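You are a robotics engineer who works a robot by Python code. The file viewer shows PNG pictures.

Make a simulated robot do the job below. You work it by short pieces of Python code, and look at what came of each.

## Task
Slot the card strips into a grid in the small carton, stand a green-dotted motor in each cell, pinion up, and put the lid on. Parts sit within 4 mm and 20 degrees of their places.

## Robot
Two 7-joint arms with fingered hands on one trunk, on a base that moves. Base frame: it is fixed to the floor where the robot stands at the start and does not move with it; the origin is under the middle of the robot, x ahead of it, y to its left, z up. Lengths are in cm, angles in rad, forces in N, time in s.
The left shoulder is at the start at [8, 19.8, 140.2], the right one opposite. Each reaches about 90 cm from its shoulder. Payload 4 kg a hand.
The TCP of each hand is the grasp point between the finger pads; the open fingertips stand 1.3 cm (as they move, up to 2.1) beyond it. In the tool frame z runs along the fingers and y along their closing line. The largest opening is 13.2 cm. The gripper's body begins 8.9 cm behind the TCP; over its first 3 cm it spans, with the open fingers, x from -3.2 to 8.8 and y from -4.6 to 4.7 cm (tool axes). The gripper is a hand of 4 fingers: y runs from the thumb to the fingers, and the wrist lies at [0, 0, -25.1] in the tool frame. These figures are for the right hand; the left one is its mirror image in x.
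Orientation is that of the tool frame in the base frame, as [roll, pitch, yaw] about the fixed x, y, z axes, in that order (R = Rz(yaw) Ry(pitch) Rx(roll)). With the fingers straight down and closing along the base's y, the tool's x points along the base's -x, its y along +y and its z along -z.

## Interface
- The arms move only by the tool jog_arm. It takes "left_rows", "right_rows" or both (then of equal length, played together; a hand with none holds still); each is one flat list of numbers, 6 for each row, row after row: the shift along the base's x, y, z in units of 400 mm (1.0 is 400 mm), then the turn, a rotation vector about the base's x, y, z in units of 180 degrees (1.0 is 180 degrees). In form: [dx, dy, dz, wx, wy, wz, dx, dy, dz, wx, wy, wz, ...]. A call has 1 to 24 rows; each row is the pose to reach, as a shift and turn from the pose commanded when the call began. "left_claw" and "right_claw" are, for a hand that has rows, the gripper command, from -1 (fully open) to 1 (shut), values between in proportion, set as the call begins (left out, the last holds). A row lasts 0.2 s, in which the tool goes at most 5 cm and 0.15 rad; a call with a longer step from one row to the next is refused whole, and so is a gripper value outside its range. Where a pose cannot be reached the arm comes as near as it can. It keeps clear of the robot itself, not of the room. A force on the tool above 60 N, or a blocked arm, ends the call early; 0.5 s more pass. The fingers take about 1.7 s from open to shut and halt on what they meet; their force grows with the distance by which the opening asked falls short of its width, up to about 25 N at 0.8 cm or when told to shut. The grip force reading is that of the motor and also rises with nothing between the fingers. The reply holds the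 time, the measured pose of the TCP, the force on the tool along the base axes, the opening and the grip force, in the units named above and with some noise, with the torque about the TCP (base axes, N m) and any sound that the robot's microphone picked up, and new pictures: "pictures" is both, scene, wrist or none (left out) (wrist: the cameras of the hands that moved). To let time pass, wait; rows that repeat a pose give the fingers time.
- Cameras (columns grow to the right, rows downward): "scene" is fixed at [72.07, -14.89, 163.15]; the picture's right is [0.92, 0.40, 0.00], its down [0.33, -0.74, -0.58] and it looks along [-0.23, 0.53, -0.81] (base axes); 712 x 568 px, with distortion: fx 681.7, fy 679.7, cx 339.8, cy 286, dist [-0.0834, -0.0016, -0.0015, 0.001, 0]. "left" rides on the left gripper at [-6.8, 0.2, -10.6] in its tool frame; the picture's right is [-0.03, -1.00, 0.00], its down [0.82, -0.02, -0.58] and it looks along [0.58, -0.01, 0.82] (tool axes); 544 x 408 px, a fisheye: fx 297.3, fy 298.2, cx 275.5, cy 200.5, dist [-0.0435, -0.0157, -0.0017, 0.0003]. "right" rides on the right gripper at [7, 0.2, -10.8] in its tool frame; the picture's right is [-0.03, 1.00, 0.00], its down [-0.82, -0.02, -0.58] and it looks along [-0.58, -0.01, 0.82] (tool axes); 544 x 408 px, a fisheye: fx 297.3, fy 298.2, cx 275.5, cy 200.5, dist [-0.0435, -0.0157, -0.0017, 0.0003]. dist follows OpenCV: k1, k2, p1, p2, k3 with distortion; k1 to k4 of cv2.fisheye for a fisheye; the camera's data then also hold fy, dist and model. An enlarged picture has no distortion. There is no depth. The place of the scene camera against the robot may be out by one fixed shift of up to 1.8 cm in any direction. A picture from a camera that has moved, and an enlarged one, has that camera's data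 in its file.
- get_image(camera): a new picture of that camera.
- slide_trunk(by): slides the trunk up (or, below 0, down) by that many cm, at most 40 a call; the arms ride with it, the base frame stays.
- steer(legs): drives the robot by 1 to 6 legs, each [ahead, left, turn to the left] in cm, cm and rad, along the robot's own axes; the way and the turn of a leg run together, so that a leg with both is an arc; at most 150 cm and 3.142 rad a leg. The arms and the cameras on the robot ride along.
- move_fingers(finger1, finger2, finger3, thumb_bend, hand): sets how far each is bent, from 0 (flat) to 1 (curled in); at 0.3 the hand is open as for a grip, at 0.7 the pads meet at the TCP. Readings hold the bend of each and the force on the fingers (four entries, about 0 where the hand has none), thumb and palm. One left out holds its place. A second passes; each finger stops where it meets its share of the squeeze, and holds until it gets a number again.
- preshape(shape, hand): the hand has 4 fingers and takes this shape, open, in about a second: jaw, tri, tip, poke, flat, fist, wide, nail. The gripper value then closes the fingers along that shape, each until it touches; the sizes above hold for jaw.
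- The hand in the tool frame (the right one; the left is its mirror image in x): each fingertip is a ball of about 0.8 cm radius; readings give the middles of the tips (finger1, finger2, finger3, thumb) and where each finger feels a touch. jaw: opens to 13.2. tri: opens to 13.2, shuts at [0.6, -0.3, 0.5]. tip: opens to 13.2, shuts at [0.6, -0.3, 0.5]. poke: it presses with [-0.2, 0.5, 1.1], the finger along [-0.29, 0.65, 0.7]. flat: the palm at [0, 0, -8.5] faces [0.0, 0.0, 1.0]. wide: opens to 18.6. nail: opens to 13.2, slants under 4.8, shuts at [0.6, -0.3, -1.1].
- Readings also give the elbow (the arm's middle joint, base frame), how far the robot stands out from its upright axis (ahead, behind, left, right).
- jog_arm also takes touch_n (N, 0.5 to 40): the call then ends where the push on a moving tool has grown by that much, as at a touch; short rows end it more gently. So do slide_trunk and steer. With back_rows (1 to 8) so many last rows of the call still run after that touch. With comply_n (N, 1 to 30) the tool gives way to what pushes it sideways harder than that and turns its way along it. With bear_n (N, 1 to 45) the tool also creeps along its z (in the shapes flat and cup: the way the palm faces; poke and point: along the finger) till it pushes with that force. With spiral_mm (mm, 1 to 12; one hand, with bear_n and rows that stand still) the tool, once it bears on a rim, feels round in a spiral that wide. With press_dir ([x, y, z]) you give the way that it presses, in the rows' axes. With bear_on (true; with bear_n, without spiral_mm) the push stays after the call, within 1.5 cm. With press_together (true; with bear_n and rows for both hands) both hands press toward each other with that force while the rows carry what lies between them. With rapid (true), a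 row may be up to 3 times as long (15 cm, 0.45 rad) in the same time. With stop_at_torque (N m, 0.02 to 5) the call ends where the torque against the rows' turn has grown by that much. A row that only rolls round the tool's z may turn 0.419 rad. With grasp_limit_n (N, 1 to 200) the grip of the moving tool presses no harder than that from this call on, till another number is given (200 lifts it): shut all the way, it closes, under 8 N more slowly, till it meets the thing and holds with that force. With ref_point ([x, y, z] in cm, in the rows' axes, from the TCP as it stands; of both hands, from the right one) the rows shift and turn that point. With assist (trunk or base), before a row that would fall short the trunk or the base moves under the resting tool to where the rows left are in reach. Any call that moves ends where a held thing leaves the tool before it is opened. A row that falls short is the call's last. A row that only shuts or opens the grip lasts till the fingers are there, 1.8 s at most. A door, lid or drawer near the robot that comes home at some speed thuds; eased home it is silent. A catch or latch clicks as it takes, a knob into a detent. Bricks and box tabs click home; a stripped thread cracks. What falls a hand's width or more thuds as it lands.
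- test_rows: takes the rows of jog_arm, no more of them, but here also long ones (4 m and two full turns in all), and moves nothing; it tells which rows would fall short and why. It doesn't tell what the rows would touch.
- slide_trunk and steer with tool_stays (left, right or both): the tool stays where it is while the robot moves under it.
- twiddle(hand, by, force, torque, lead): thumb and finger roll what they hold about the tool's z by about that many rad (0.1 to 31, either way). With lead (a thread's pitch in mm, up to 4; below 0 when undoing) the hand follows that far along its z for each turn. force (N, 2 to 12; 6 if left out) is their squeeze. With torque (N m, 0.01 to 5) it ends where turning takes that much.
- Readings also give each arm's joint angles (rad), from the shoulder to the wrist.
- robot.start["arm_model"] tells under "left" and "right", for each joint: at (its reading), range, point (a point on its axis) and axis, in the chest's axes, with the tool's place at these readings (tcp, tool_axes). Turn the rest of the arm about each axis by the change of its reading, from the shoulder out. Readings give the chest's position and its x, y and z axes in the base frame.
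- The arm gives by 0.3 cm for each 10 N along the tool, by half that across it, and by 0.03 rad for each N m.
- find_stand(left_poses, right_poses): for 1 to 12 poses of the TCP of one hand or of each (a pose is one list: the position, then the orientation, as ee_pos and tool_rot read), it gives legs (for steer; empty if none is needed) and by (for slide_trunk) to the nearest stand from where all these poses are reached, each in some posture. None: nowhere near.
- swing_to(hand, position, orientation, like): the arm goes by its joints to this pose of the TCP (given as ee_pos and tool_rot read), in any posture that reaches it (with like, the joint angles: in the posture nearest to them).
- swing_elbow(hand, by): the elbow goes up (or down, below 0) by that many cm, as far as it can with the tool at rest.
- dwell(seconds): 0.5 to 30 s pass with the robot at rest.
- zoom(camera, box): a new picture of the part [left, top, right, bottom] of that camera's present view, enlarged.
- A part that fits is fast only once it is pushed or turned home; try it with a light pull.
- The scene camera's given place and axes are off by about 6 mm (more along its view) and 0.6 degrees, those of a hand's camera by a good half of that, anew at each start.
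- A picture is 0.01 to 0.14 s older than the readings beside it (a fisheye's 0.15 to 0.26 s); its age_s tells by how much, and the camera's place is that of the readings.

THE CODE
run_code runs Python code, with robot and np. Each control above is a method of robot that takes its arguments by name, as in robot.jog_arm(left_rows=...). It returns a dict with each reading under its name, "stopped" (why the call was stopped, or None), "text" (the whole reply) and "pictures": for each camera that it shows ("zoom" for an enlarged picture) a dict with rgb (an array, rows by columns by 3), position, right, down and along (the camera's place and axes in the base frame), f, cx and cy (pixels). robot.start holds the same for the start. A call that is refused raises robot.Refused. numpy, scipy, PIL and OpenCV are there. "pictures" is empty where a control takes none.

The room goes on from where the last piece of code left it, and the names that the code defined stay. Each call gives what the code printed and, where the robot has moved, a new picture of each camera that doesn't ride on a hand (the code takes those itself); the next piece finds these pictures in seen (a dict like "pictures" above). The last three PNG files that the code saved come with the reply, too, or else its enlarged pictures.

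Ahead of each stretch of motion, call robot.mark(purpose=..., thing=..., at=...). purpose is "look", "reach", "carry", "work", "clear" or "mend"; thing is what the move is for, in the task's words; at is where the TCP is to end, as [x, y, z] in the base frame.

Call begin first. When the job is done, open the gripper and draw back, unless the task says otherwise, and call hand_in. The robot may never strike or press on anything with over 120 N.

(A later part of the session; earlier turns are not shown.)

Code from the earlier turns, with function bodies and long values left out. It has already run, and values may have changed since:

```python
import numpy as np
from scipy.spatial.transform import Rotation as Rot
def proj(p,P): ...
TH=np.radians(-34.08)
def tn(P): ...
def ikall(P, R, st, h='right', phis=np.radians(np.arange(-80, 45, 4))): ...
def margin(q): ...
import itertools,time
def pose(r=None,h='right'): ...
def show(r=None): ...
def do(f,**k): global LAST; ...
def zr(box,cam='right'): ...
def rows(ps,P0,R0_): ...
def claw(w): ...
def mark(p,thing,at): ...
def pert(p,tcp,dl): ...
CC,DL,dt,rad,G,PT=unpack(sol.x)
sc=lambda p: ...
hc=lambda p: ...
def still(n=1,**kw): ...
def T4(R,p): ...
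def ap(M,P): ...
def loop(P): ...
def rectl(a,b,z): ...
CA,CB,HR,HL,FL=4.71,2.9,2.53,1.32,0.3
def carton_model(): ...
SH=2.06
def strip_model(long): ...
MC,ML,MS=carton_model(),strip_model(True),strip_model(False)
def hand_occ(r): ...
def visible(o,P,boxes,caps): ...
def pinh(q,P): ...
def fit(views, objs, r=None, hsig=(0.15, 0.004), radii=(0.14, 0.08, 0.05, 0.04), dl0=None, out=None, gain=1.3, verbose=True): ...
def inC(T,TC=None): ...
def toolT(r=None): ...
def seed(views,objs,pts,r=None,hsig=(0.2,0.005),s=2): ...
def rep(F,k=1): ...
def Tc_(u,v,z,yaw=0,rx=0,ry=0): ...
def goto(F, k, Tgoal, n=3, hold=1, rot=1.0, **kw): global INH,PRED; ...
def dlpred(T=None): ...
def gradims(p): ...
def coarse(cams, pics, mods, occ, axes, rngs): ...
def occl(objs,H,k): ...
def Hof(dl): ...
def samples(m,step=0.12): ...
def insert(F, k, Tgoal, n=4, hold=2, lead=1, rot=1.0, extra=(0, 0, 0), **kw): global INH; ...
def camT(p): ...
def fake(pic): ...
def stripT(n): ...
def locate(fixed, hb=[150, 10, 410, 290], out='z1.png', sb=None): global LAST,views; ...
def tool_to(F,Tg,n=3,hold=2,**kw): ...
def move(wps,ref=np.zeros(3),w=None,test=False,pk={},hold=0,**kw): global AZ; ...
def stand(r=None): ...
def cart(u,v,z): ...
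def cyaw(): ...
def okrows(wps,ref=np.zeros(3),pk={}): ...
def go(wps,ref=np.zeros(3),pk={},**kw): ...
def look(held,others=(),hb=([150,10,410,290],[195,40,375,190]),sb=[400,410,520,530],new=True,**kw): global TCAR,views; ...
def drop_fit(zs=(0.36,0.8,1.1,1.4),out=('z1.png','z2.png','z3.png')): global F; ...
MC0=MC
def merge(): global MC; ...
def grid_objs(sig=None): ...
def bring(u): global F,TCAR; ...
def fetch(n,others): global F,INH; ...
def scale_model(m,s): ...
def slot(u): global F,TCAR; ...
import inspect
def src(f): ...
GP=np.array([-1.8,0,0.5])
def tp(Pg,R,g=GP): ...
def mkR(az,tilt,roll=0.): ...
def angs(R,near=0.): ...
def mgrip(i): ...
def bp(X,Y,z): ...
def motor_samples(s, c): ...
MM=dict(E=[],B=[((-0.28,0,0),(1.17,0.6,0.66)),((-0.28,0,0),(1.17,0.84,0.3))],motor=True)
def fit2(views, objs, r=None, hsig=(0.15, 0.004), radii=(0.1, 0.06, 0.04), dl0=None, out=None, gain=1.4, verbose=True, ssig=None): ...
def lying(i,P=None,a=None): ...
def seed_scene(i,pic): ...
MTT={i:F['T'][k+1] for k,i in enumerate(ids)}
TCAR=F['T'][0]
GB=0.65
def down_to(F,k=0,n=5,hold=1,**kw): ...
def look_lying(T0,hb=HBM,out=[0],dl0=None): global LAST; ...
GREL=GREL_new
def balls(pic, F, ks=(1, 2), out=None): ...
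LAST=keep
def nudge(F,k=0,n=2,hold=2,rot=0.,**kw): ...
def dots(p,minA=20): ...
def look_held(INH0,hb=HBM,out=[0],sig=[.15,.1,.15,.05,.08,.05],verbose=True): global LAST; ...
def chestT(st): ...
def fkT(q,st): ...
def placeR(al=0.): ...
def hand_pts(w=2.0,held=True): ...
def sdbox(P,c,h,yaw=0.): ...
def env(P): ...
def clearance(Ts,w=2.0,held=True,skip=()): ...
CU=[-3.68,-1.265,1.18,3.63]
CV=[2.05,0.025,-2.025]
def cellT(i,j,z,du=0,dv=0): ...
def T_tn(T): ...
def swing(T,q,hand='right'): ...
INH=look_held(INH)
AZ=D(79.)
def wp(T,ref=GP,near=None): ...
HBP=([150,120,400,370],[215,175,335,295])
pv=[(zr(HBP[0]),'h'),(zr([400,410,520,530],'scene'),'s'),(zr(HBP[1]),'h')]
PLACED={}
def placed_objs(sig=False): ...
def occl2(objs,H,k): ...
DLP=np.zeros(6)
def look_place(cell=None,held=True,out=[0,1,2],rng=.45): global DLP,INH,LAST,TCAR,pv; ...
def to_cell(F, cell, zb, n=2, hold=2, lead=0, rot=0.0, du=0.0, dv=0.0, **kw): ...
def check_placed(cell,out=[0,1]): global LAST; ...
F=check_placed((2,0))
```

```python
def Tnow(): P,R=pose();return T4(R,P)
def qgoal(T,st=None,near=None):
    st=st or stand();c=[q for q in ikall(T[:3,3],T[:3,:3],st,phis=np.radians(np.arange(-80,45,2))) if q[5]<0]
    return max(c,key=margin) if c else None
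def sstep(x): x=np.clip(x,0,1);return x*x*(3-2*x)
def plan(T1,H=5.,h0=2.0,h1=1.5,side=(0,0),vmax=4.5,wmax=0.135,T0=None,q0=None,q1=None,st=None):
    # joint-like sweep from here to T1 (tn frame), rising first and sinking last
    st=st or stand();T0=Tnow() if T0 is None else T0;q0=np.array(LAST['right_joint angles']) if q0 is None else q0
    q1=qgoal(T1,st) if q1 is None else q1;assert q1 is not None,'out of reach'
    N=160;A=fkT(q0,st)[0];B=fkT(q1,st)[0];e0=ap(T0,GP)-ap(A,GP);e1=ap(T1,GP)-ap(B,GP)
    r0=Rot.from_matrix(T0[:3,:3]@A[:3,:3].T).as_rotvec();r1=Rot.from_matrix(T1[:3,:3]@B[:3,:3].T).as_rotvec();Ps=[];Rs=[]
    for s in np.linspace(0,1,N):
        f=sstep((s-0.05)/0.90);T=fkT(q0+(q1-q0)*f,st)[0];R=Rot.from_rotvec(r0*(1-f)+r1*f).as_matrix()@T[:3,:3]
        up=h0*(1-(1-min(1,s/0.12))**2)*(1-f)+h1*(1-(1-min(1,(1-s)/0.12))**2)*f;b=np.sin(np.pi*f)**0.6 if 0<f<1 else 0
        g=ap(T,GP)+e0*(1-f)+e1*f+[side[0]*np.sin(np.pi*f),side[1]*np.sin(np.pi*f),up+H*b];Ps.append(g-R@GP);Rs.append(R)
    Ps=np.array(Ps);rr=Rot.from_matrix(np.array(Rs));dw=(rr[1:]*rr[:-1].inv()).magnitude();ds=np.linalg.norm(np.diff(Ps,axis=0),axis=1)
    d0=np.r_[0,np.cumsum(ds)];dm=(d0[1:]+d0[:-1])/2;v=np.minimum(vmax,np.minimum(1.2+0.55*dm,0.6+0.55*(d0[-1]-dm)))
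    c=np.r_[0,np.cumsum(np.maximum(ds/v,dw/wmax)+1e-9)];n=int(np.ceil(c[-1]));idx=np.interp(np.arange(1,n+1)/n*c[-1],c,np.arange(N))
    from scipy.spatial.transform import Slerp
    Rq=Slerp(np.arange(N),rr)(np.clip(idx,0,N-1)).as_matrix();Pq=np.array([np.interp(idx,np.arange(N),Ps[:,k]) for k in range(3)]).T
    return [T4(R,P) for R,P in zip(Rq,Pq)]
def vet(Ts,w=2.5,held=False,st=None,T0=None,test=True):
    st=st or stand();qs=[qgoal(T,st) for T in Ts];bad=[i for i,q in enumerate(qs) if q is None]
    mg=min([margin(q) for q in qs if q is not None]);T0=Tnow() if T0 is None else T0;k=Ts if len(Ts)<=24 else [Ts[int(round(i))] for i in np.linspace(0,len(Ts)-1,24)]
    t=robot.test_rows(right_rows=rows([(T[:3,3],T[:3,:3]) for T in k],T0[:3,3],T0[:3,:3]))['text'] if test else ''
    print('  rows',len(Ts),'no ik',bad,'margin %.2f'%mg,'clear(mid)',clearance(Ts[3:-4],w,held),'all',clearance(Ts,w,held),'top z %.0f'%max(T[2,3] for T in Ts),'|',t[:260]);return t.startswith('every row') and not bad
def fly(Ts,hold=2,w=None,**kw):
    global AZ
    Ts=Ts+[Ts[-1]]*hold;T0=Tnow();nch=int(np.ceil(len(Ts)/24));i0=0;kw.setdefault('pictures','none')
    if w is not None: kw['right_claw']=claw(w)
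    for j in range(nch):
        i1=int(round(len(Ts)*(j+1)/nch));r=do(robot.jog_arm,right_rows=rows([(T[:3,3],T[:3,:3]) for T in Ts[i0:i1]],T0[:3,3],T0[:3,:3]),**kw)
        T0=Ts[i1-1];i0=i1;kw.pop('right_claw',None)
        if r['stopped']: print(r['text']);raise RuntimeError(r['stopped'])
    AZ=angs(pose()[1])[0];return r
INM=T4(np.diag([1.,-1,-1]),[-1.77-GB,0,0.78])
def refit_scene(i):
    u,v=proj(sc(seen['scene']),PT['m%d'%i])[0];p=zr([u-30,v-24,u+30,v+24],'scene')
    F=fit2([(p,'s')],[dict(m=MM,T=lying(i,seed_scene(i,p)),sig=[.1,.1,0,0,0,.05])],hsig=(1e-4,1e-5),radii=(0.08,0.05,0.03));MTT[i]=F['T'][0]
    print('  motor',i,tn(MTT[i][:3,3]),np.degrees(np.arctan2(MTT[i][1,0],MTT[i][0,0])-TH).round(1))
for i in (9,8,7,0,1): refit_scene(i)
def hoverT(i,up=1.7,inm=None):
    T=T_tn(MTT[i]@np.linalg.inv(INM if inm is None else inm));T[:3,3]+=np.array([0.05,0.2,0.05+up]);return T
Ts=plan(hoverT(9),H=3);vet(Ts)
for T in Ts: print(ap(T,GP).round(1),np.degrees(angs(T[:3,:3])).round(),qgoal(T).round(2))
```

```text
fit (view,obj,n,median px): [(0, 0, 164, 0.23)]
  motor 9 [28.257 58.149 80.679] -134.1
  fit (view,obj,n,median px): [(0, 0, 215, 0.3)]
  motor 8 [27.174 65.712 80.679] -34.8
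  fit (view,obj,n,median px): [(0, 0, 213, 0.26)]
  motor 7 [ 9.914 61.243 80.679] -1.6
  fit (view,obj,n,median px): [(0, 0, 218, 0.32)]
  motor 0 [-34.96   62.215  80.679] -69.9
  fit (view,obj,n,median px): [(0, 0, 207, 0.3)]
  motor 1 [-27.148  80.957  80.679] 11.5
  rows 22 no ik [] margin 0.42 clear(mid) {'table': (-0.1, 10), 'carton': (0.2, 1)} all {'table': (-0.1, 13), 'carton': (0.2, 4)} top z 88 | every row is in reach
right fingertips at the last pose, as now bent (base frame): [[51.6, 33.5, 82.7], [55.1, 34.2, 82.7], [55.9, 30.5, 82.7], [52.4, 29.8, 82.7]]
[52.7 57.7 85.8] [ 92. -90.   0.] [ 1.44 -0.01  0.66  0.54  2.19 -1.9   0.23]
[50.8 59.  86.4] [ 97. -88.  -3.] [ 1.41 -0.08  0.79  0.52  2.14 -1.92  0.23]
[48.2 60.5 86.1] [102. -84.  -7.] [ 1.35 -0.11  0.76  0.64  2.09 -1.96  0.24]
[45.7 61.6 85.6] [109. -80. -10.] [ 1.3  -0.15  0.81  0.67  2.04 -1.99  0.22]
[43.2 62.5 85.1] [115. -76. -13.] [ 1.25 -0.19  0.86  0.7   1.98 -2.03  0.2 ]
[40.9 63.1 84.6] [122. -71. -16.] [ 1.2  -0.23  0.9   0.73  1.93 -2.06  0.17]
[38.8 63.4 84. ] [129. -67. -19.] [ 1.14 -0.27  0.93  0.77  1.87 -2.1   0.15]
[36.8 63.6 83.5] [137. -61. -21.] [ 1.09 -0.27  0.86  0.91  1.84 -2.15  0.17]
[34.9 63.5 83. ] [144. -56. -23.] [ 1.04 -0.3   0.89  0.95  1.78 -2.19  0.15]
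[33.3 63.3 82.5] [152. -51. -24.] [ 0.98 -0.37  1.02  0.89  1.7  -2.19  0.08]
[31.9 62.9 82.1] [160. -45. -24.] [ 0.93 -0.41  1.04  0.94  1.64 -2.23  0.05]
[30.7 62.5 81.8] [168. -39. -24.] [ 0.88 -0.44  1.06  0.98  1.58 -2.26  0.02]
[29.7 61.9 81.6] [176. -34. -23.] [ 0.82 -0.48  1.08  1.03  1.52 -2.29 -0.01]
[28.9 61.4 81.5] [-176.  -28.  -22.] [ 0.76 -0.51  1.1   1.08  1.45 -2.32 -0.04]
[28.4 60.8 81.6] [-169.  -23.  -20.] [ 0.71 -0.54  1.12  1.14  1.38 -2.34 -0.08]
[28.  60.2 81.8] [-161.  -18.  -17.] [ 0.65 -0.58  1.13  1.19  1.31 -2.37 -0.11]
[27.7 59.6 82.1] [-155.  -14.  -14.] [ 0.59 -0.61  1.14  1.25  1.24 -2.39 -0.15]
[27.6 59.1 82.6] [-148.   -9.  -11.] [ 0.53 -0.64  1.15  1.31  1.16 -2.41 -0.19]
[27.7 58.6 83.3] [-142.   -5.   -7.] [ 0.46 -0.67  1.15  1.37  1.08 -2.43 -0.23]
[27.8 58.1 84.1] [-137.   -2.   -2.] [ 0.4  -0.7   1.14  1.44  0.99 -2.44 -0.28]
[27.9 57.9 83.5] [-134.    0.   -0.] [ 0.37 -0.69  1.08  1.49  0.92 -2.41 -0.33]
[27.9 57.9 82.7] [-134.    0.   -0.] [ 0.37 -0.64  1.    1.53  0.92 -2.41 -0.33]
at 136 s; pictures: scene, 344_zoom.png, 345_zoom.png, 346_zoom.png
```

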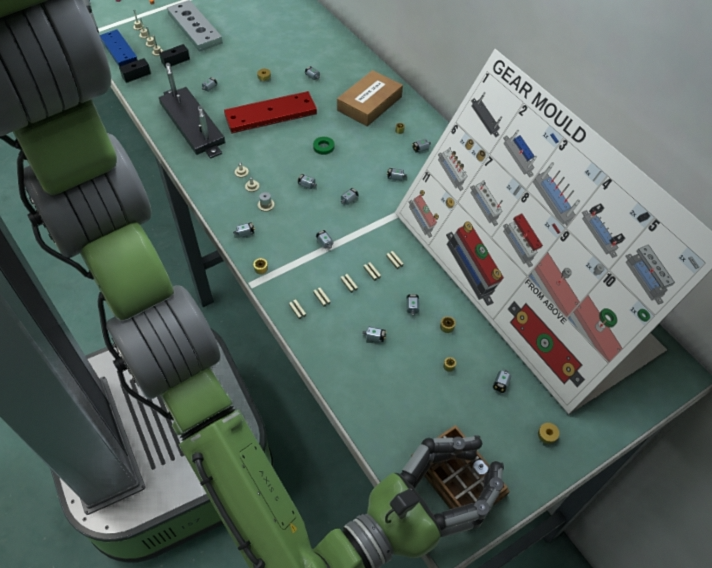

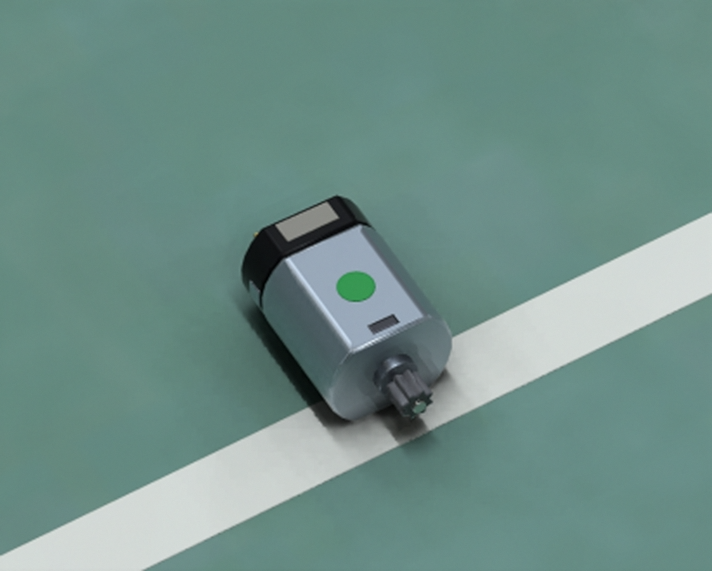

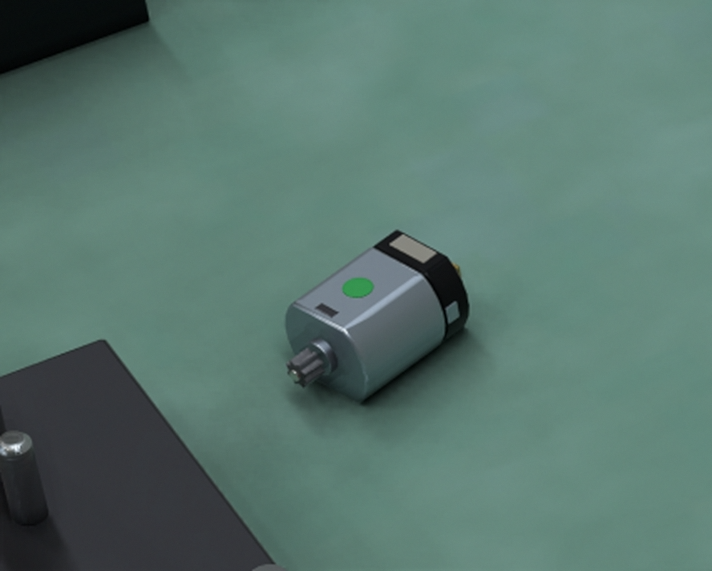

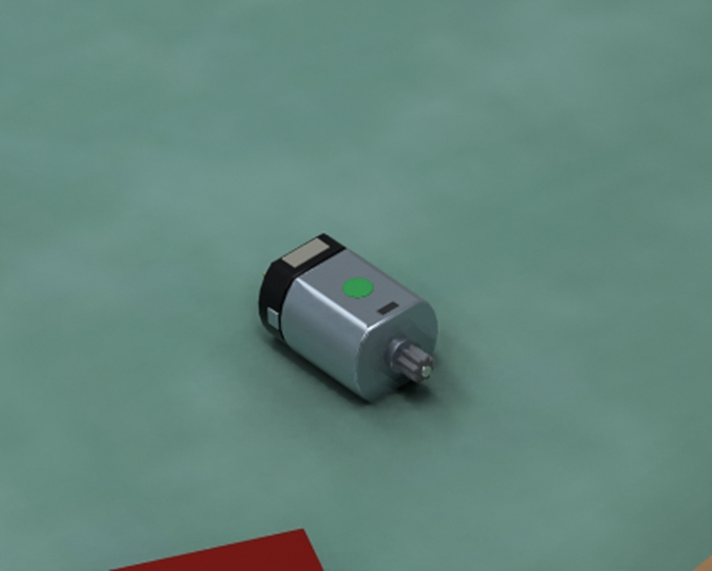

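```python
def plan(T1,H=3.,h0=2.0,h1=2.0,side=(0,0),mix=0.5,vmax=4.5,wmax=0.135,T0=None,q0=None,q1=None,st=None):
    # turns as the joints would, the grip point on a low arch from here to T1 (tn frame)
    st=st or stand();T0=Tnow() if T0 is None else T0;q0=np.array(LAST['right_joint angles']) if q0 is None else q0
    q1=qgoal(T1,st) if q1 is None else q1;assert q1 is not None,'out of reach'
    N=200;A=fkT(q0,st)[0];B=fkT(q1,st)[0];g0=ap(T0,GP);g1=ap(T1,GP);e0=g0-ap(A,GP);e1=g1-ap(B,GP)
    r0=Rot.from_matrix(T0[:3,:3]@A[:3,:3].T).as_rotvec();r1=Rot.from_matrix(T1[:3,:3]@B[:3,:3].T).as_rotvec();Ps=[];Rs=[]
    for s in np.linspace(0,1,N):
        f=sstep((s-0.05)/0.90);T=fkT(q0+(q1-q0)*f,st)[0];R=Rot.from_rotvec(r0*(1-f)+r1*f).as_matrix()@T[:3,:3]
        up=h0*(1-(1-min(1,s/0.12))**2)*(1-f)+h1*(1-(1-min(1,(1-s)/0.12))**2)*f;b=np.sin(np.pi*f)**0.6 if 0<f<1 else 0
        lin=g0+(g1-g0)*f;g=mix*(ap(T,GP)+e0*(1-f)+e1*f)+(1-mix)*lin+[side[0]*np.sin(np.pi*f),side[1]*np.sin(np.pi*f),0];g[2]=lin[2]+up+H*b;Ps.append(g-R@GP);Rs.append(R)
    Ps=np.array(Ps);rr=Rot.from_matrix(np.array(Rs));dw=(rr[1:]*rr[:-1].inv()).magnitude();ds=np.linalg.norm(np.diff(Ps,axis=0),axis=1)
    d0=np.r_[0,np.cumsum(ds)];dm=(d0[1:]+d0[:-1])/2;v=np.minimum(vmax,np.minimum(1.0+0.5*dm,0.5+0.55*(d0[-1]-dm)))
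    c=np.r_[0,np.cumsum(np.maximum(ds/v,dw/wmax)+1e-9)];n=int(np.ceil(c[-1]));idx=np.interp(np.arange(1,n+1)/n*c[-1],c,np.arange(N))
    from scipy.spatial.transform import Slerp
    Rq=Slerp(np.arange(N),rr)(np.clip(idx,0,N-1)).as_matrix();Pq=np.array([np.interp(idx,np.arange(N),Ps[:,k]) for k in range(3)]).T
    return [T4(R,P) for R,P in zip(Rq,Pq)]
def vet(Ts,w=2.5,held=False,st=None,T0=None,test=True,need=True):
    st=st or stand();qs=[qgoal(T,st) for T in Ts];bad=[i for i,q in enumerate(qs) if q is None]
    mg=min([margin(q) for q in qs if q is not None]);T0=Tnow() if T0 is None else T0;k=Ts if len(Ts)<=24 else [Ts[int(round(i))] for i in np.linspace(0,len(Ts)-1,24)]
    t=robot.test_rows(right_rows=rows([(T[:3,3],T[:3,:3]) for T in k],T0[:3,3],T0[:3,:3]))['text'] if test else 'every row';cm=clearance(Ts[2:-3],w,held)
    ok=t.startswith('every row') and not bad and cm.get('table',(9,))[0]>2.2 and all(v[0]>1.2 for v in cm.values())
    print('  rows',len(Ts),'no ik',bad,'margin %.2f'%mg,'clear(mid)',cm,'top z %.0f'%max(T[2,3] for T in Ts),'|',t.split('\n')[0][:300],ok);return ok
Ts=plan(hoverT(9),H=3)
if vet(Ts):
    mark('reach','green-dotted motor',hoverT(9,0)[:3,3]);fly(Ts,w=3.0,hold=3)
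    F=look_lying(MTT[9],hb=[215,140,335,260])
```

```text
rows 23 no ik [] margin 0.24 clear(mid) {'table': (4.6, 0), 'carton': (2.3, 0)} top z 90 | every row is in reach True
t=139.6 stop None | P [33.05 59.63 89.67] ang [174.3 -34.9 -23.4] F [1.1 0.2 0.5] w 2.89 ff [0.0, 0.1, 0.0, 0.0, 0.1, 0.0] q [ 0.95 -0.4   1.16  1.03  1.87 -2.69  0.33]
t=143.0 stop None | P [26.58 56.6  83.2 ] ang [-134.2    0.1    0.4] F [ 0.3  0.6 -0.2] w 2.89 ff [0.0, 0.0, 0.0, 0.1, 0.0, 0.0] q [ 0.37 -0.43  0.62  1.79  1.07 -2.62 -0.18]
  fit (view,obj,n,median px): [(0, 0, 208, 0.3)]
  motor in tool [-2.566 -0.053  2.549] [179.54  -0.09  -0.18] true-reading [-0.155 -0.244  0.031] dl [-0.115  0.018  0.18 ] [ 0.065  0.178 -0.   ]
at 143 s; pictures: scene, z1.png
```

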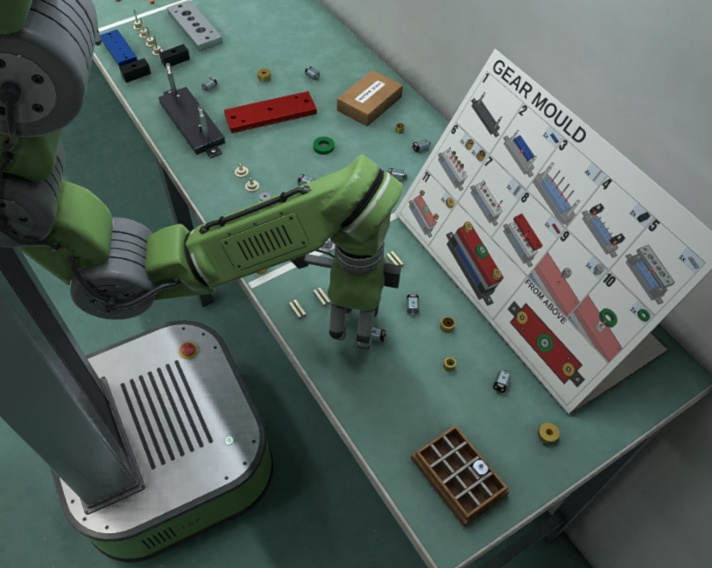

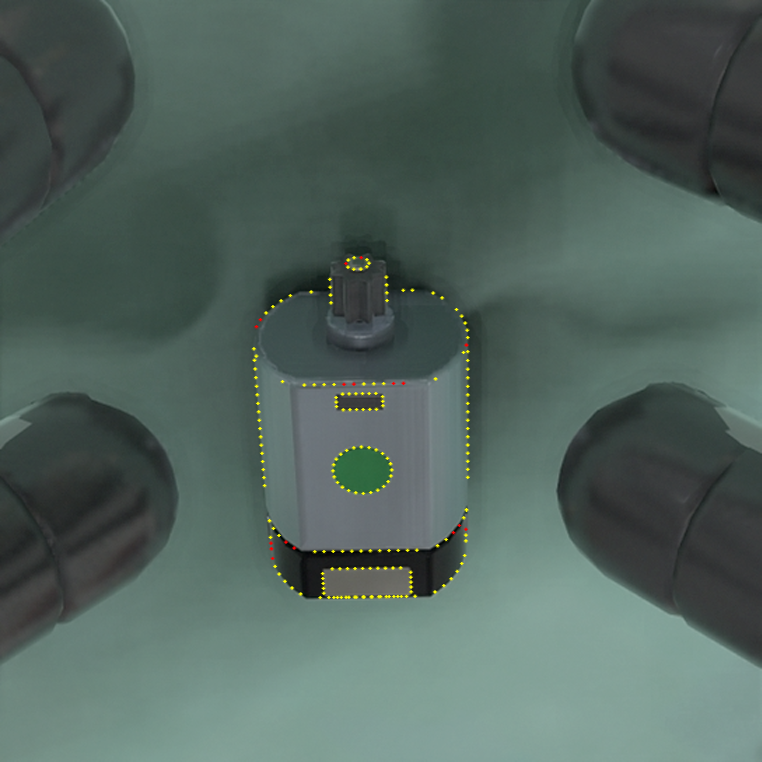

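```python
INM=T4(np.diag([1.,-1,-1]),[-1.77-GB,0,0.74])
def grab(F,tol=(-0.11,0.16),n=4):
    global INH
    down_to(F,n=n,hold=2)
    for k in range(3):
        F=look_lying(F['T'][0]);e=inC(F['T'][0],F['tool'])[0]-INM[:3,3]
        if tol[0]<e[0]<tol[1] and e[2]<0.11 and abs(e[1])<0.2: break
        assert k<2;nudge(F)
    still(3,right_claw=claw(0.5),grasp_limit_n=3,pictures='none')
    INH=look_held(np.linalg.inv(F['tool'])@F['T'][0]);print(LAST['right_touch'])
grab(F)
```

```text
correction [ 0.157  0.046 -1.812] [0.382 0.271 0.179]
t=144.3 stop None | P [26.61 56.6  81.48] ang [-134.1   -0.1   -0.1] F [0.2 0.9 0.1] w 2.89 ff [0.0, 0.1, 0.1, 0.0, 0.0, 0.1] q [ 0.38 -0.4   0.54  1.8   1.   -2.52 -0.26]
  fit (view,obj,n,median px): [(0, 0, 218, 0.29)]
  motor in tool [-2.405  0.059  0.777] [179.86  -0.28  -0.19] true-reading [ 0.014 -0.219 -0.013] dl [-0.104 -0.069  0.14 ] [-0.015  0.084  0.   ]
t=149.9 stop None | P [26.61 56.61 81.48] ang [-134.1   -0.1   -0.1] F [-0.1 -0.1 -0.9] w 1.33 ff [0.1, 2.6, 2.7, 0.1, 0.1, 0.0] q [ 0.38 -0.4   0.54  1.8   1.   -2.52 -0.26]
  fit (view,obj,n,median px): [(0, 0, 177, 0.35)]
  in hand [-2.439  0.043  0.786] [ 1.614 -0.354  0.168] sd [0.023 0.003 0.024] [0.24  0.18  0.105]
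[None, [-1.79, 0.91, 0.67], [-1.79, -0.86, 0.53], None]
at 150 s; pictures: scene, z1.png
```

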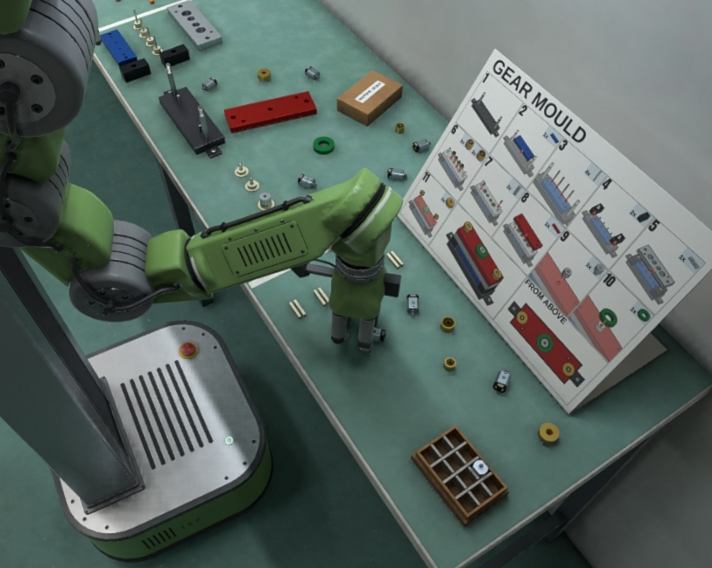

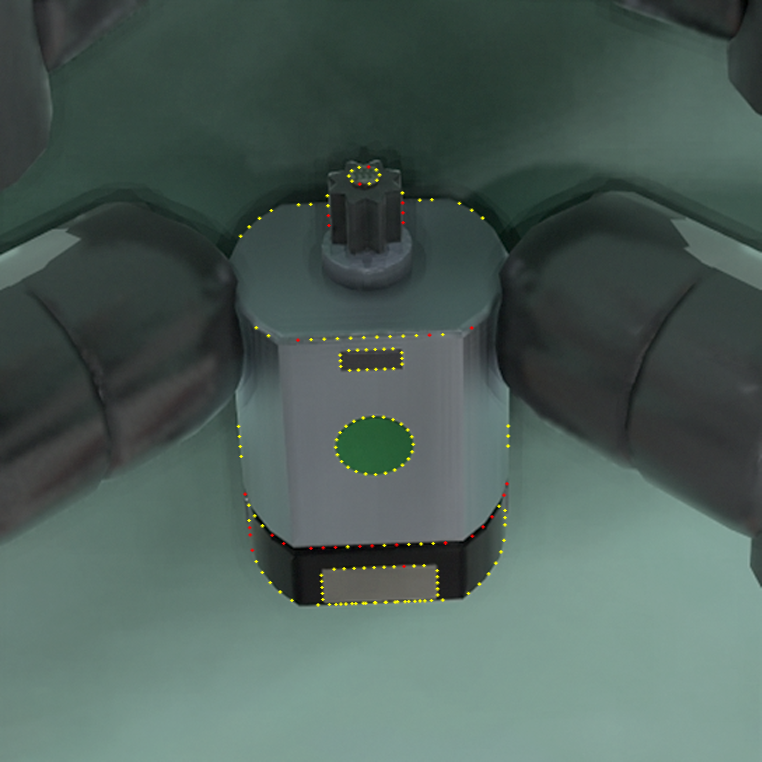

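```python
CMD=Tnow()
def do(f,**k):
    global LAST,CMD
    LAST=f(**k);show()
    if 'right_rows' in k and not LAST['stopped'] and 'bear_n' not in k and 'comply_n' not in k:
        r=np.array(k['right_rows'][-6:]);CMD=T4(Rot.from_rotvec(tn(r[3:])*np.pi).as_matrix()@CMD[:3,:3],CMD[:3,3]+tn(r[:3])*40)
    else: CMD=Tnow()
    return LAST
def fly(Ts,hold=2,w=None,**kw):
    global AZ
    n=len(Ts);hold=hold if n>24 else min(hold,24-n);Ts=Ts+[Ts[-1]]*hold;nch=int(np.ceil(len(Ts)/24));i0=0;kw.setdefault('pictures','none')
    if w is not None: kw['right_claw']=claw(w)
    for j in range(nch):
        i1=int(round(len(Ts)*(j+1)/nch));r=do(robot.jog_arm,right_rows=rows([(T[:3,3],T[:3,:3]) for T in Ts[i0:i1]],CMD[:3,3],CMD[:3,:3]),**kw)
        i0=i1;kw.pop('right_claw',None)
        if r['stopped']: print(r['text']);raise RuntimeError(r['stopped'])
    AZ=angs(pose()[1])[0];time.sleep(0.7);return r
PB=np.array([0.25,0.18,0.15])   # commanded minus true, at the carton
def carry(cell,zb=3.05,H=3,**kw):
    global F
    T1=T_tn(TCAR@cellT(*cell,zb+1.53)@np.linalg.inv(INH));T1[:3,3]+=PB
    Ts=plan(T1,H=H,h0=2.5,h1=1.8,T0=CMD,wmax=0.145,**kw);assert vet(Ts,held=True,T0=CMD)
    mark('carry','green-dotted motor',T1[:3,3]-[0,0,zb-2.2]);fly(Ts)
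    F=look_place(cell,out=[2]);print('  commanded-true',CMD[:3,3]-tn(F['tool'][:3,3]))
carry((0,0))
```

```text
rows 22 no ik [] margin 0.28 clear(mid) {'table': (3.9, 0), 'carton': (1.8, 16)} top z 90 | every row is in reach True
t=157.4 stop None | P [47.95 57.18 86.84] ang [ 90.3 -89.4   0. ] F [ 0.8 -0.8  0.3] w 1.33 ff [0.0, 2.4, 2.6, 0.0, 0.0, 0.0] q [ 1.44 -0.26  0.81  0.64  2.16 -1.85  0.2 ]
  in hand [-2.407  0.047  0.798] [ 1.881 -0.63   0.11 ] sd [0.03  0.003 0.031] [0.243 0.217 0.105]
  fit (view,obj,n,median px): [(0, 0, 586, 0.24), (0, 1, 177, 0.41), (1, 0, 1084, 0.39), (1, 1, 91, 0.63), (2, 0, 311, 0.38), (2, 1, 177, 0.39)]
  carton moved [ 0.021 -0.003  0.   ] [ 0.  0. -0.] dl [-0.35  -0.496 -0.304] [0.973 0.089 0.07 ] true-reading [-0.235 -0.21  -0.125]
  motor back face vs cell [0.247 0.113 2.831] turn (about u,v,z) [ 0.71  -0.025  0.712] in hand [-2.419  0.039  0.811]
  commanded-true [0.006 0.14  0.4  ]
at 159 s; pictures: scene, z1.png
```

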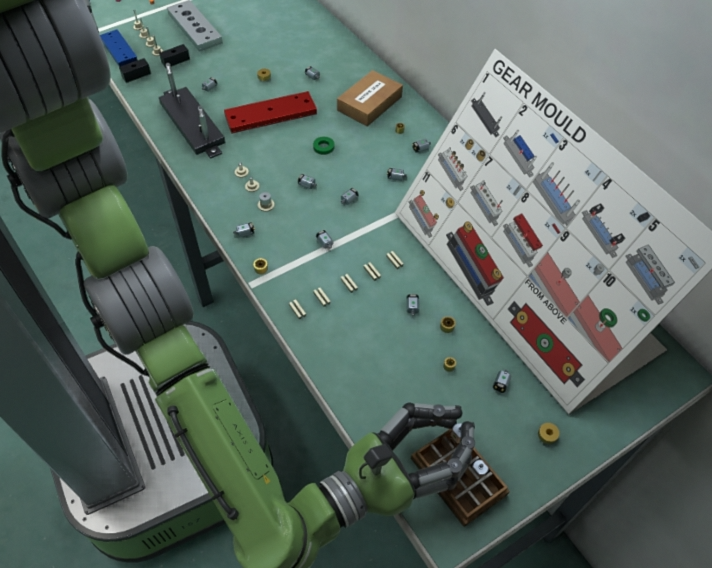

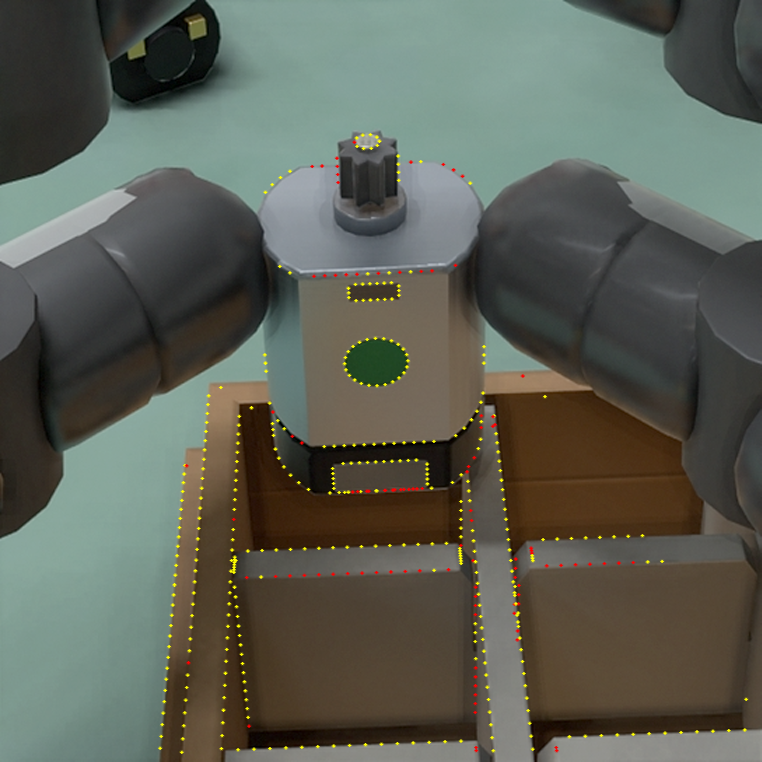

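```python
_ls=inspect.getsource(look_place).replace('hsig=(.3,.01)','hsig=(.3,.004)');exec(_ls)
def centre(cell,zb=2.68,tol=0.07,tries=3):
    global F
    for k in range(tries):
        if max(abs(F['b'][0]),abs(F['b'][1]))<tol: return True
        to_cell(F,cell,min(zb,max(F['b'][2],2.62)),n=1,hold=2,rot=1. if abs(F['e']).max()>1.5 else 0.);F=look_place(cell,out=[2],rng=.3)
    return max(abs(F['b'][0]),abs(F['b'][1]))<tol
def lower(cell,zb,gain=0.6):
    global F
    to_cell(F,cell,zb,n=2,hold=2,du=F['b'][0]*(1-gain),dv=F['b'][1]*(1-gain));F=look_place(cell,out=[2],rng=.25)
if centre((0,0)): lower((0,0),2.08)
```

```text
t=161.7 stop None | P [47.64 57.1  86.79] ang [ 90.3 -89.4  -0. ] F [ 0.7  0.1 -0.3] w 1.33 ff [0.0, 2.6, 2.6, 0.1, 0.1, 0.0] q [ 1.44 -0.27  0.81  0.65  2.16 -1.85  0.2 ]
  in hand [-2.403  0.046  0.793] [ 1.905 -0.646  0.119] sd [0.03  0.003 0.031] [0.252 0.222 0.106]
  fit (view,obj,n,median px): [(0, 0, 559, 0.28), (0, 1, 177, 0.34), (1, 0, 1108, 0.4), (1, 1, 93, 0.58), (2, 0, 358, 0.5), (2, 1, 177, 0.36)]
  carton moved [0.02  0.001 0.   ] [ 0.    0.   -0.01] dl [-0.352 -0.484 -0.39 ] [0.57  0.063 0.071] true-reading [-0.222 -0.221 -0.219]
  motor back face vs cell [-0.049  0.003  2.681] turn (about u,v,z) [ 0.318 -0.047  0.423] in hand [-2.418  0.042  0.81 ]
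t=165.4 stop None | P [47.66 56.97 86.42] ang [ 90.4 -89.6  -0. ] F [ 1.5 -0.1  1.6] w 1.33 ff [0.1, 2.8, 2.3, 0.1, 0.0, 0.0] q [ 1.45 -0.26  0.79  0.64  2.17 -1.86  0.19]
  in hand [-2.317  0.034  0.858] [ 2.473 -0.346 -4.972] sd [0.03  0.003 0.032] [0.248 0.234 0.113]
  carton shifted [-0.061  0.018  0.   ]
  fit (view,obj,n,median px): [(0, 0, 525, 0.24), (0, 1, 178, 0.32), (1, 0, 1110, 0.41), (1, 1, 94, 0.61), (2, 0, 366, 0.45), (2, 1, 178, 0.35)]
  carton moved [ 0.035 -0.011  0.   ] [0.   0.   0.04] dl [-0.249 -0.344 -0.24 ] [0.668 0.065 0.017] true-reading [-0.251 -0.176 -0.26 ]
  motor back face vs cell [-0.162 -0.074  2.462] turn (about u,v,z) [0.95  4.614 1.392] in hand [-2.234  0.044  0.806]
at 166 s; pictures: scene, z1.png
```

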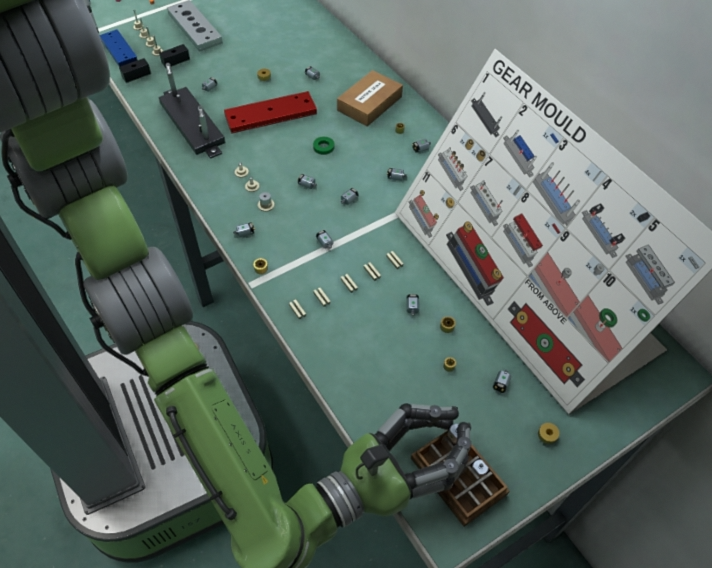

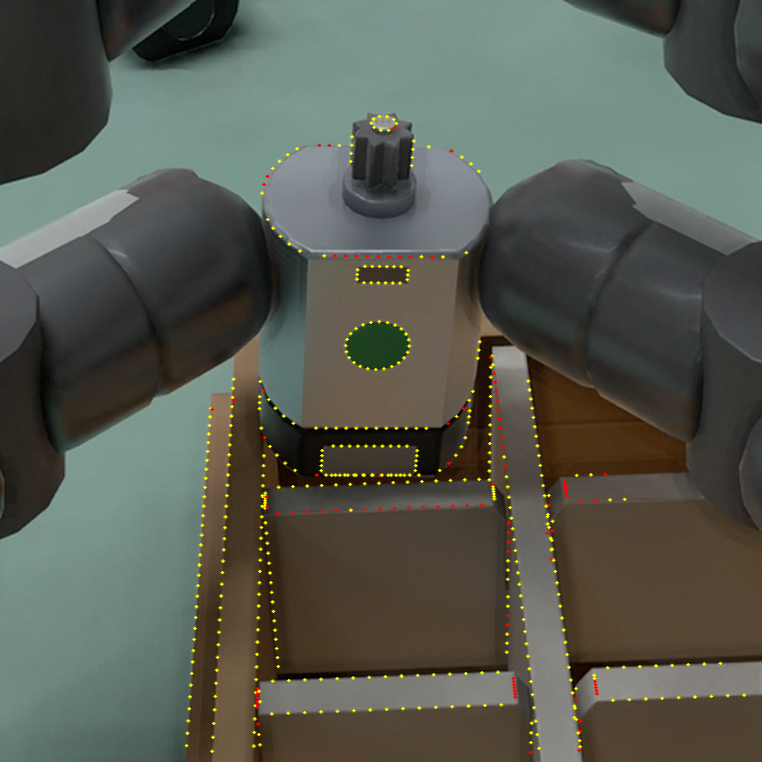

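```python
mark('mend','green-dotted motor',pose()[0])
def lift_to(F,cell,zb,du=0.,dv=0.,rot=1.):
    d=TCAR[:3,:3]@(np.array([du,dv,zb])-F['b']);w=-TCAR[:3,:3]@np.radians(F['e'])*rot;ref=ap(F['T'][1],[-1.53,0,0])-F['tool'][:3,3];o=[]
    for f in (0.,.6,1,1,1): o+=list((np.r_[d[:2]*f,d[2]+0.1*(1-f)]+ref-Rot.from_rotvec(w*f).apply(ref))/40)+list(w*f/np.pi)
    return do(robot.jog_arm,right_rows=[float(x) for x in o],pictures='none')
lift_to(F,(0,0),2.78,du=0.02);F=look_place((0,0),out=[2,1])
```

```text
t=167.6 stop None | P [47.58 57.12 86.62] ang [ 89.1 -88.6  -4.8] F [ 0.9  0.1 -0.2] w 1.39 ff [0.0, 2.5, 2.6, 0.0, 0.1, 0.0] q [ 1.44 -0.31  0.81  0.69  2.14 -1.81  0.11]
  in hand [-2.303  0.024  0.823] [ 3.796 -0.408 -3.54 ] sd [0.031 0.005 0.032] [0.256 0.233 0.102]
  fit (view,obj,n,median px): [(0, 0, 573, 0.38), (0, 1, 175, 0.38), (1, 0, 1088, 0.44), (1, 1, 26, 0.45), (2, 0, 373, 0.63), (2, 1, 175, 0.36)]
  carton moved [0.024 0.    0.   ] [ 0.    0.   -0.01] dl [-0.341 -0.437 -0.209] [ 0.833 -0.04   0.069] true-reading [-0.341 -0.264 -0.187]
  motor back face vs cell [ 0.016 -0.079  2.675] turn (about u,v,z) [-0.317 -1.127  0.777] in hand [-2.288  0.03   0.805]
at 169 s; pictures: scene, z2.png, z1.png
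```

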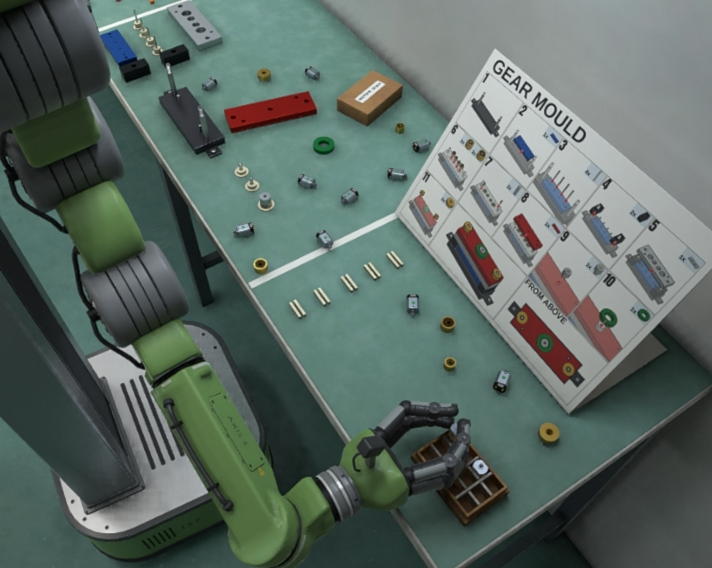

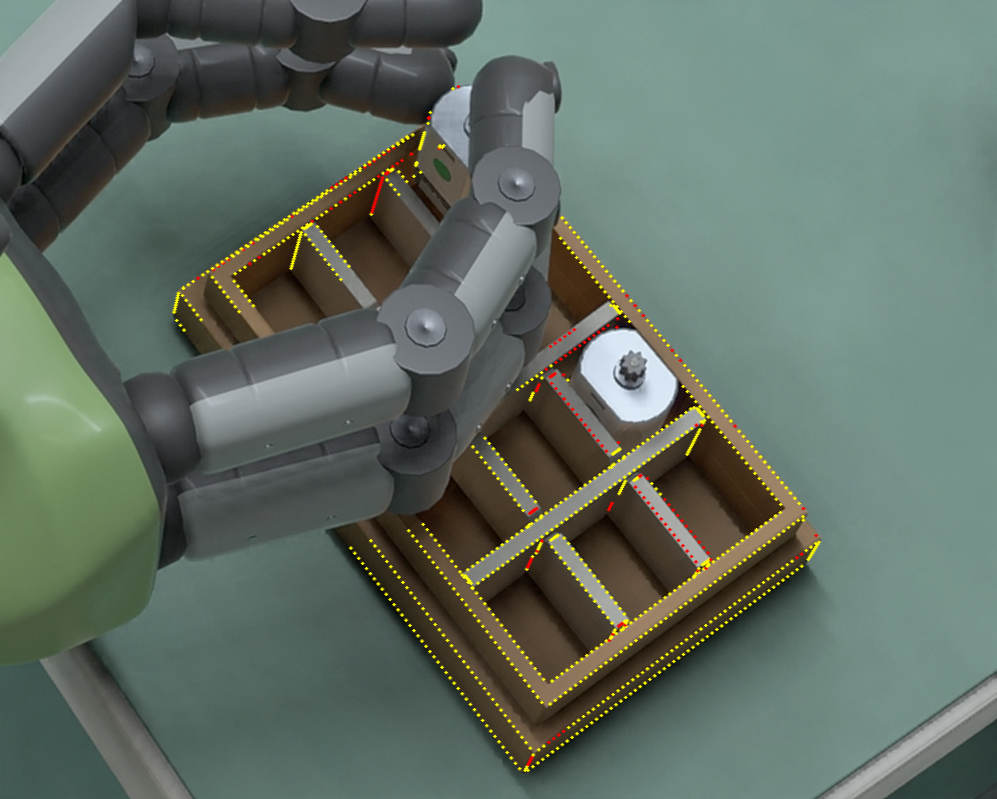

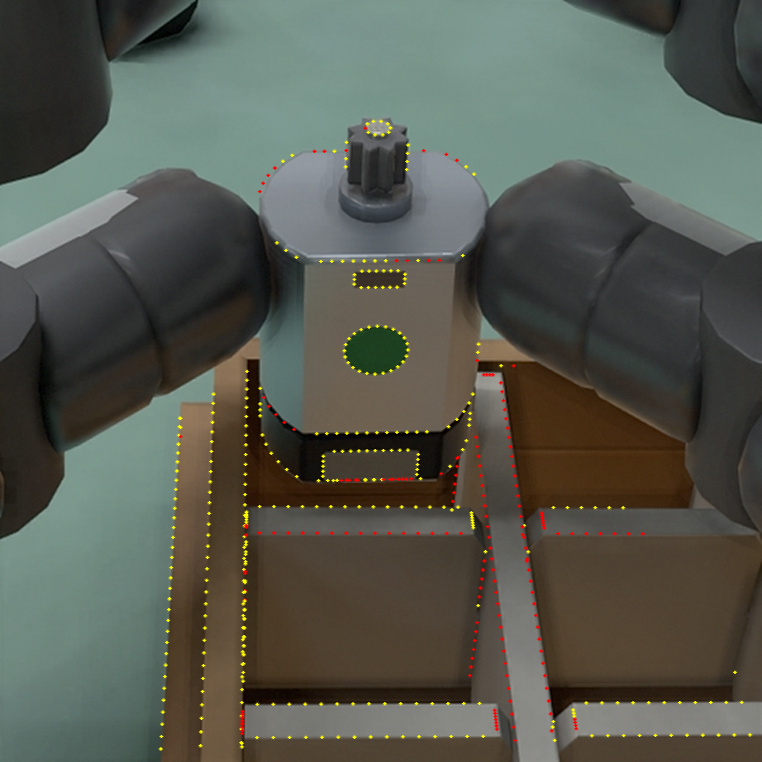

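```python
def top_model(m): return dict(E=[e for e in m['E'] if max(e[0][2],e[1][2])>0.5],B=m['B'])
MLt,MSt=top_model(GREL[0][0]),top_model(GREL[2][0])
MC0t=dict(E=[e for e in MC0['E'] if not(abs(e[0][2]-HL)<1e-6 and abs(e[1][2]-HL)<1e-6 and abs(abs(e[0][0])-(CA+.3))<1e-6)],B=MC0['B'])
def walls():
    # faces of the cells at the strips' tops, in the carton's frame
    global CU,CV,WU,WV
    tp_=[ap(T,[0,0,SH]) for m,T in GREL]
    us=[-CA-.15,tp_[4][0],tp_[2][0],tp_[3][0],CA+.15];vs=[CB+.15,tp_[0][1],tp_[1][1],-CB-.15]
    CU=[(us[i]+us[i+1])/2 for i in range(4)];CV=[(vs[j]+vs[j+1])/2 for j in range(3)];WU=np.diff(us)-.3;WV=-np.diff(vs)-.3
def look_place(cell=None,held=True,out=[2],rng=.45,seat=None):
    global LAST,TCAR,INH,DLP,pv,GREL
    if held:
        M=look_held(INH,out=None,verbose=False)
        INH=M if np.linalg.norm(M[:3,3]-INH[:3,3])>0.0 else INH
    pv=[(zr(HBP[0]),'h'),(zr([400,410,520,530],'scene'),'s'),(zr(HBP[1]),'h')]
    keep=LAST;LAST=fake(pv[0][0])
    try:
        def mot():
            if held: return [dict(m=MM,T=toolT()@INH,held=True,sig=[.07,.05,.07,.02,.03,.02])]
            return [dict(m=MM,T=TCAR@cellT(*seat,2.1),sig=[.1,.1,.1,.08,.05,.05])] if seat else []
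        def mk(): return [dict(m=MC,T=TCAR)]+mot()+placed_objs()
        objs=mk();g=np.arange(-.2,.201,.02);p=pv[1][0]
        s_=coarse([sc(p)],[p],[(MC,TCAR)],[occl2(objs,np.eye(4),'s')],TCAR[:3,:2].T,[g,g]);T_old=TCAR
        TCAR=T4(np.eye(3),s_)@TCAR;objs=mk();dl=DLP.copy();dl[3:]*=0.5;Tc=np.array(LAST['right_ee_pos']);g=np.arange(-rng,rng+.01,.05)
        dl[:3]-=coarse([pert(hc(pv[0][0]),Tc,dl)],[pv[0][0]],[(MC,TCAR)],[occl2(objs,Hof(dl),'h')],np.eye(3),[g,g,g])
        dl=fit2([(pv[0][0],'h',[0])],[dict(o,sig=np.zeros(6)) for o in objs],dl0=dl,hsig=(.3,.004),radii=(0.1,0.06),verbose=False)['dl']
        m_=mot();k0=1+len(m_)
        objs=[dict(m=MC0t,T=TCAR,sig=[.05,.05,0,0,0,.005])]+m_+[dict(m=MLt if k<2 else MSt,T=TCAR@T,sig=[.02,.03,.003,0,0,.002]) for k,(m,T) in enumerate(GREL)]+placed_objs()
        F=fit2(pv,objs,dl0=dl,hsig=(.3,.004),radii=(0.16,0.1,0.06,0.04) if seat else (0.07,0.045,0.04),out=out,verbose=False)
    finally: LAST=keep
    TCAR=F['T'][0];DLP=F['dl'].copy();GREL=[(GREL[k][0],np.linalg.inv(TCAR)@F['T'][k0+k]) for k in range(5)];merge();walls()
    print('  px',[(v,o,n,round(e,2)) for v,o,n,e in F['n'] if o<k0],'\n  carton moved',*inC(TCAR,T_old),'drot',np.degrees(tn(F['dl'][3:])).round(2),'CU',np.round(CU,3),'CV',np.round(CV,3),'W',WU.round(2),WV.round(2))
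    if m_:
        M=np.linalg.inv(TCAR)@F['T'][1];C=cellT(*(cell if held else seat),0);b=ap(M,[-1.53,0,0])-C[:3,3]
        F['b']=b;F['e']=np.degrees(Rot.from_matrix(M[:3,:3]@C[:3,:3].T).as_rotvec())
        if held: INH=np.linalg.inv(F['tool'])@F['T'][1]
        else: PLACED[seat]=M
        print('  ==> back face vs cell',b,'turn (about u,v,z)',F['e'].round(1),'in hand',INH[:3,3] if held else '')
    return F
t0=time.time();F=look_place((0,0),out=[2,1],rng=.2);print(time.time()-t0)
```

```text
in hand [-2.308  0.024  0.827] [ 3.764 -0.366 -3.534] sd [0.031 0.004 0.032] [0.261 0.234 0.102]
  px [(0, 0, 221, 0.18), (0, 1, 174, 0.32), (1, 0, 641, 0.4), (1, 1, 28, 0.58), (2, 0, 103, 0.14), (2, 1, 175, 0.36)] 
  carton moved [-0.003  0.005  0.   ] [ 0.    0.   -0.02] drot [-0.1   0.04  0.03] CU [-3.667 -1.274  1.167  3.634] CV [ 2.029  0.004 -2.024] W [2.09 2.1  2.18 2.15] [1.74 1.71 1.75]
  ==> back face vs cell [ 0.007 -0.08   2.658] turn (about u,v,z) [-1.4 -1.   0.8] in hand [-2.303  0.024  0.826]
14.027179718017578
at 171 s; pictures: z2.png, z1.png
```

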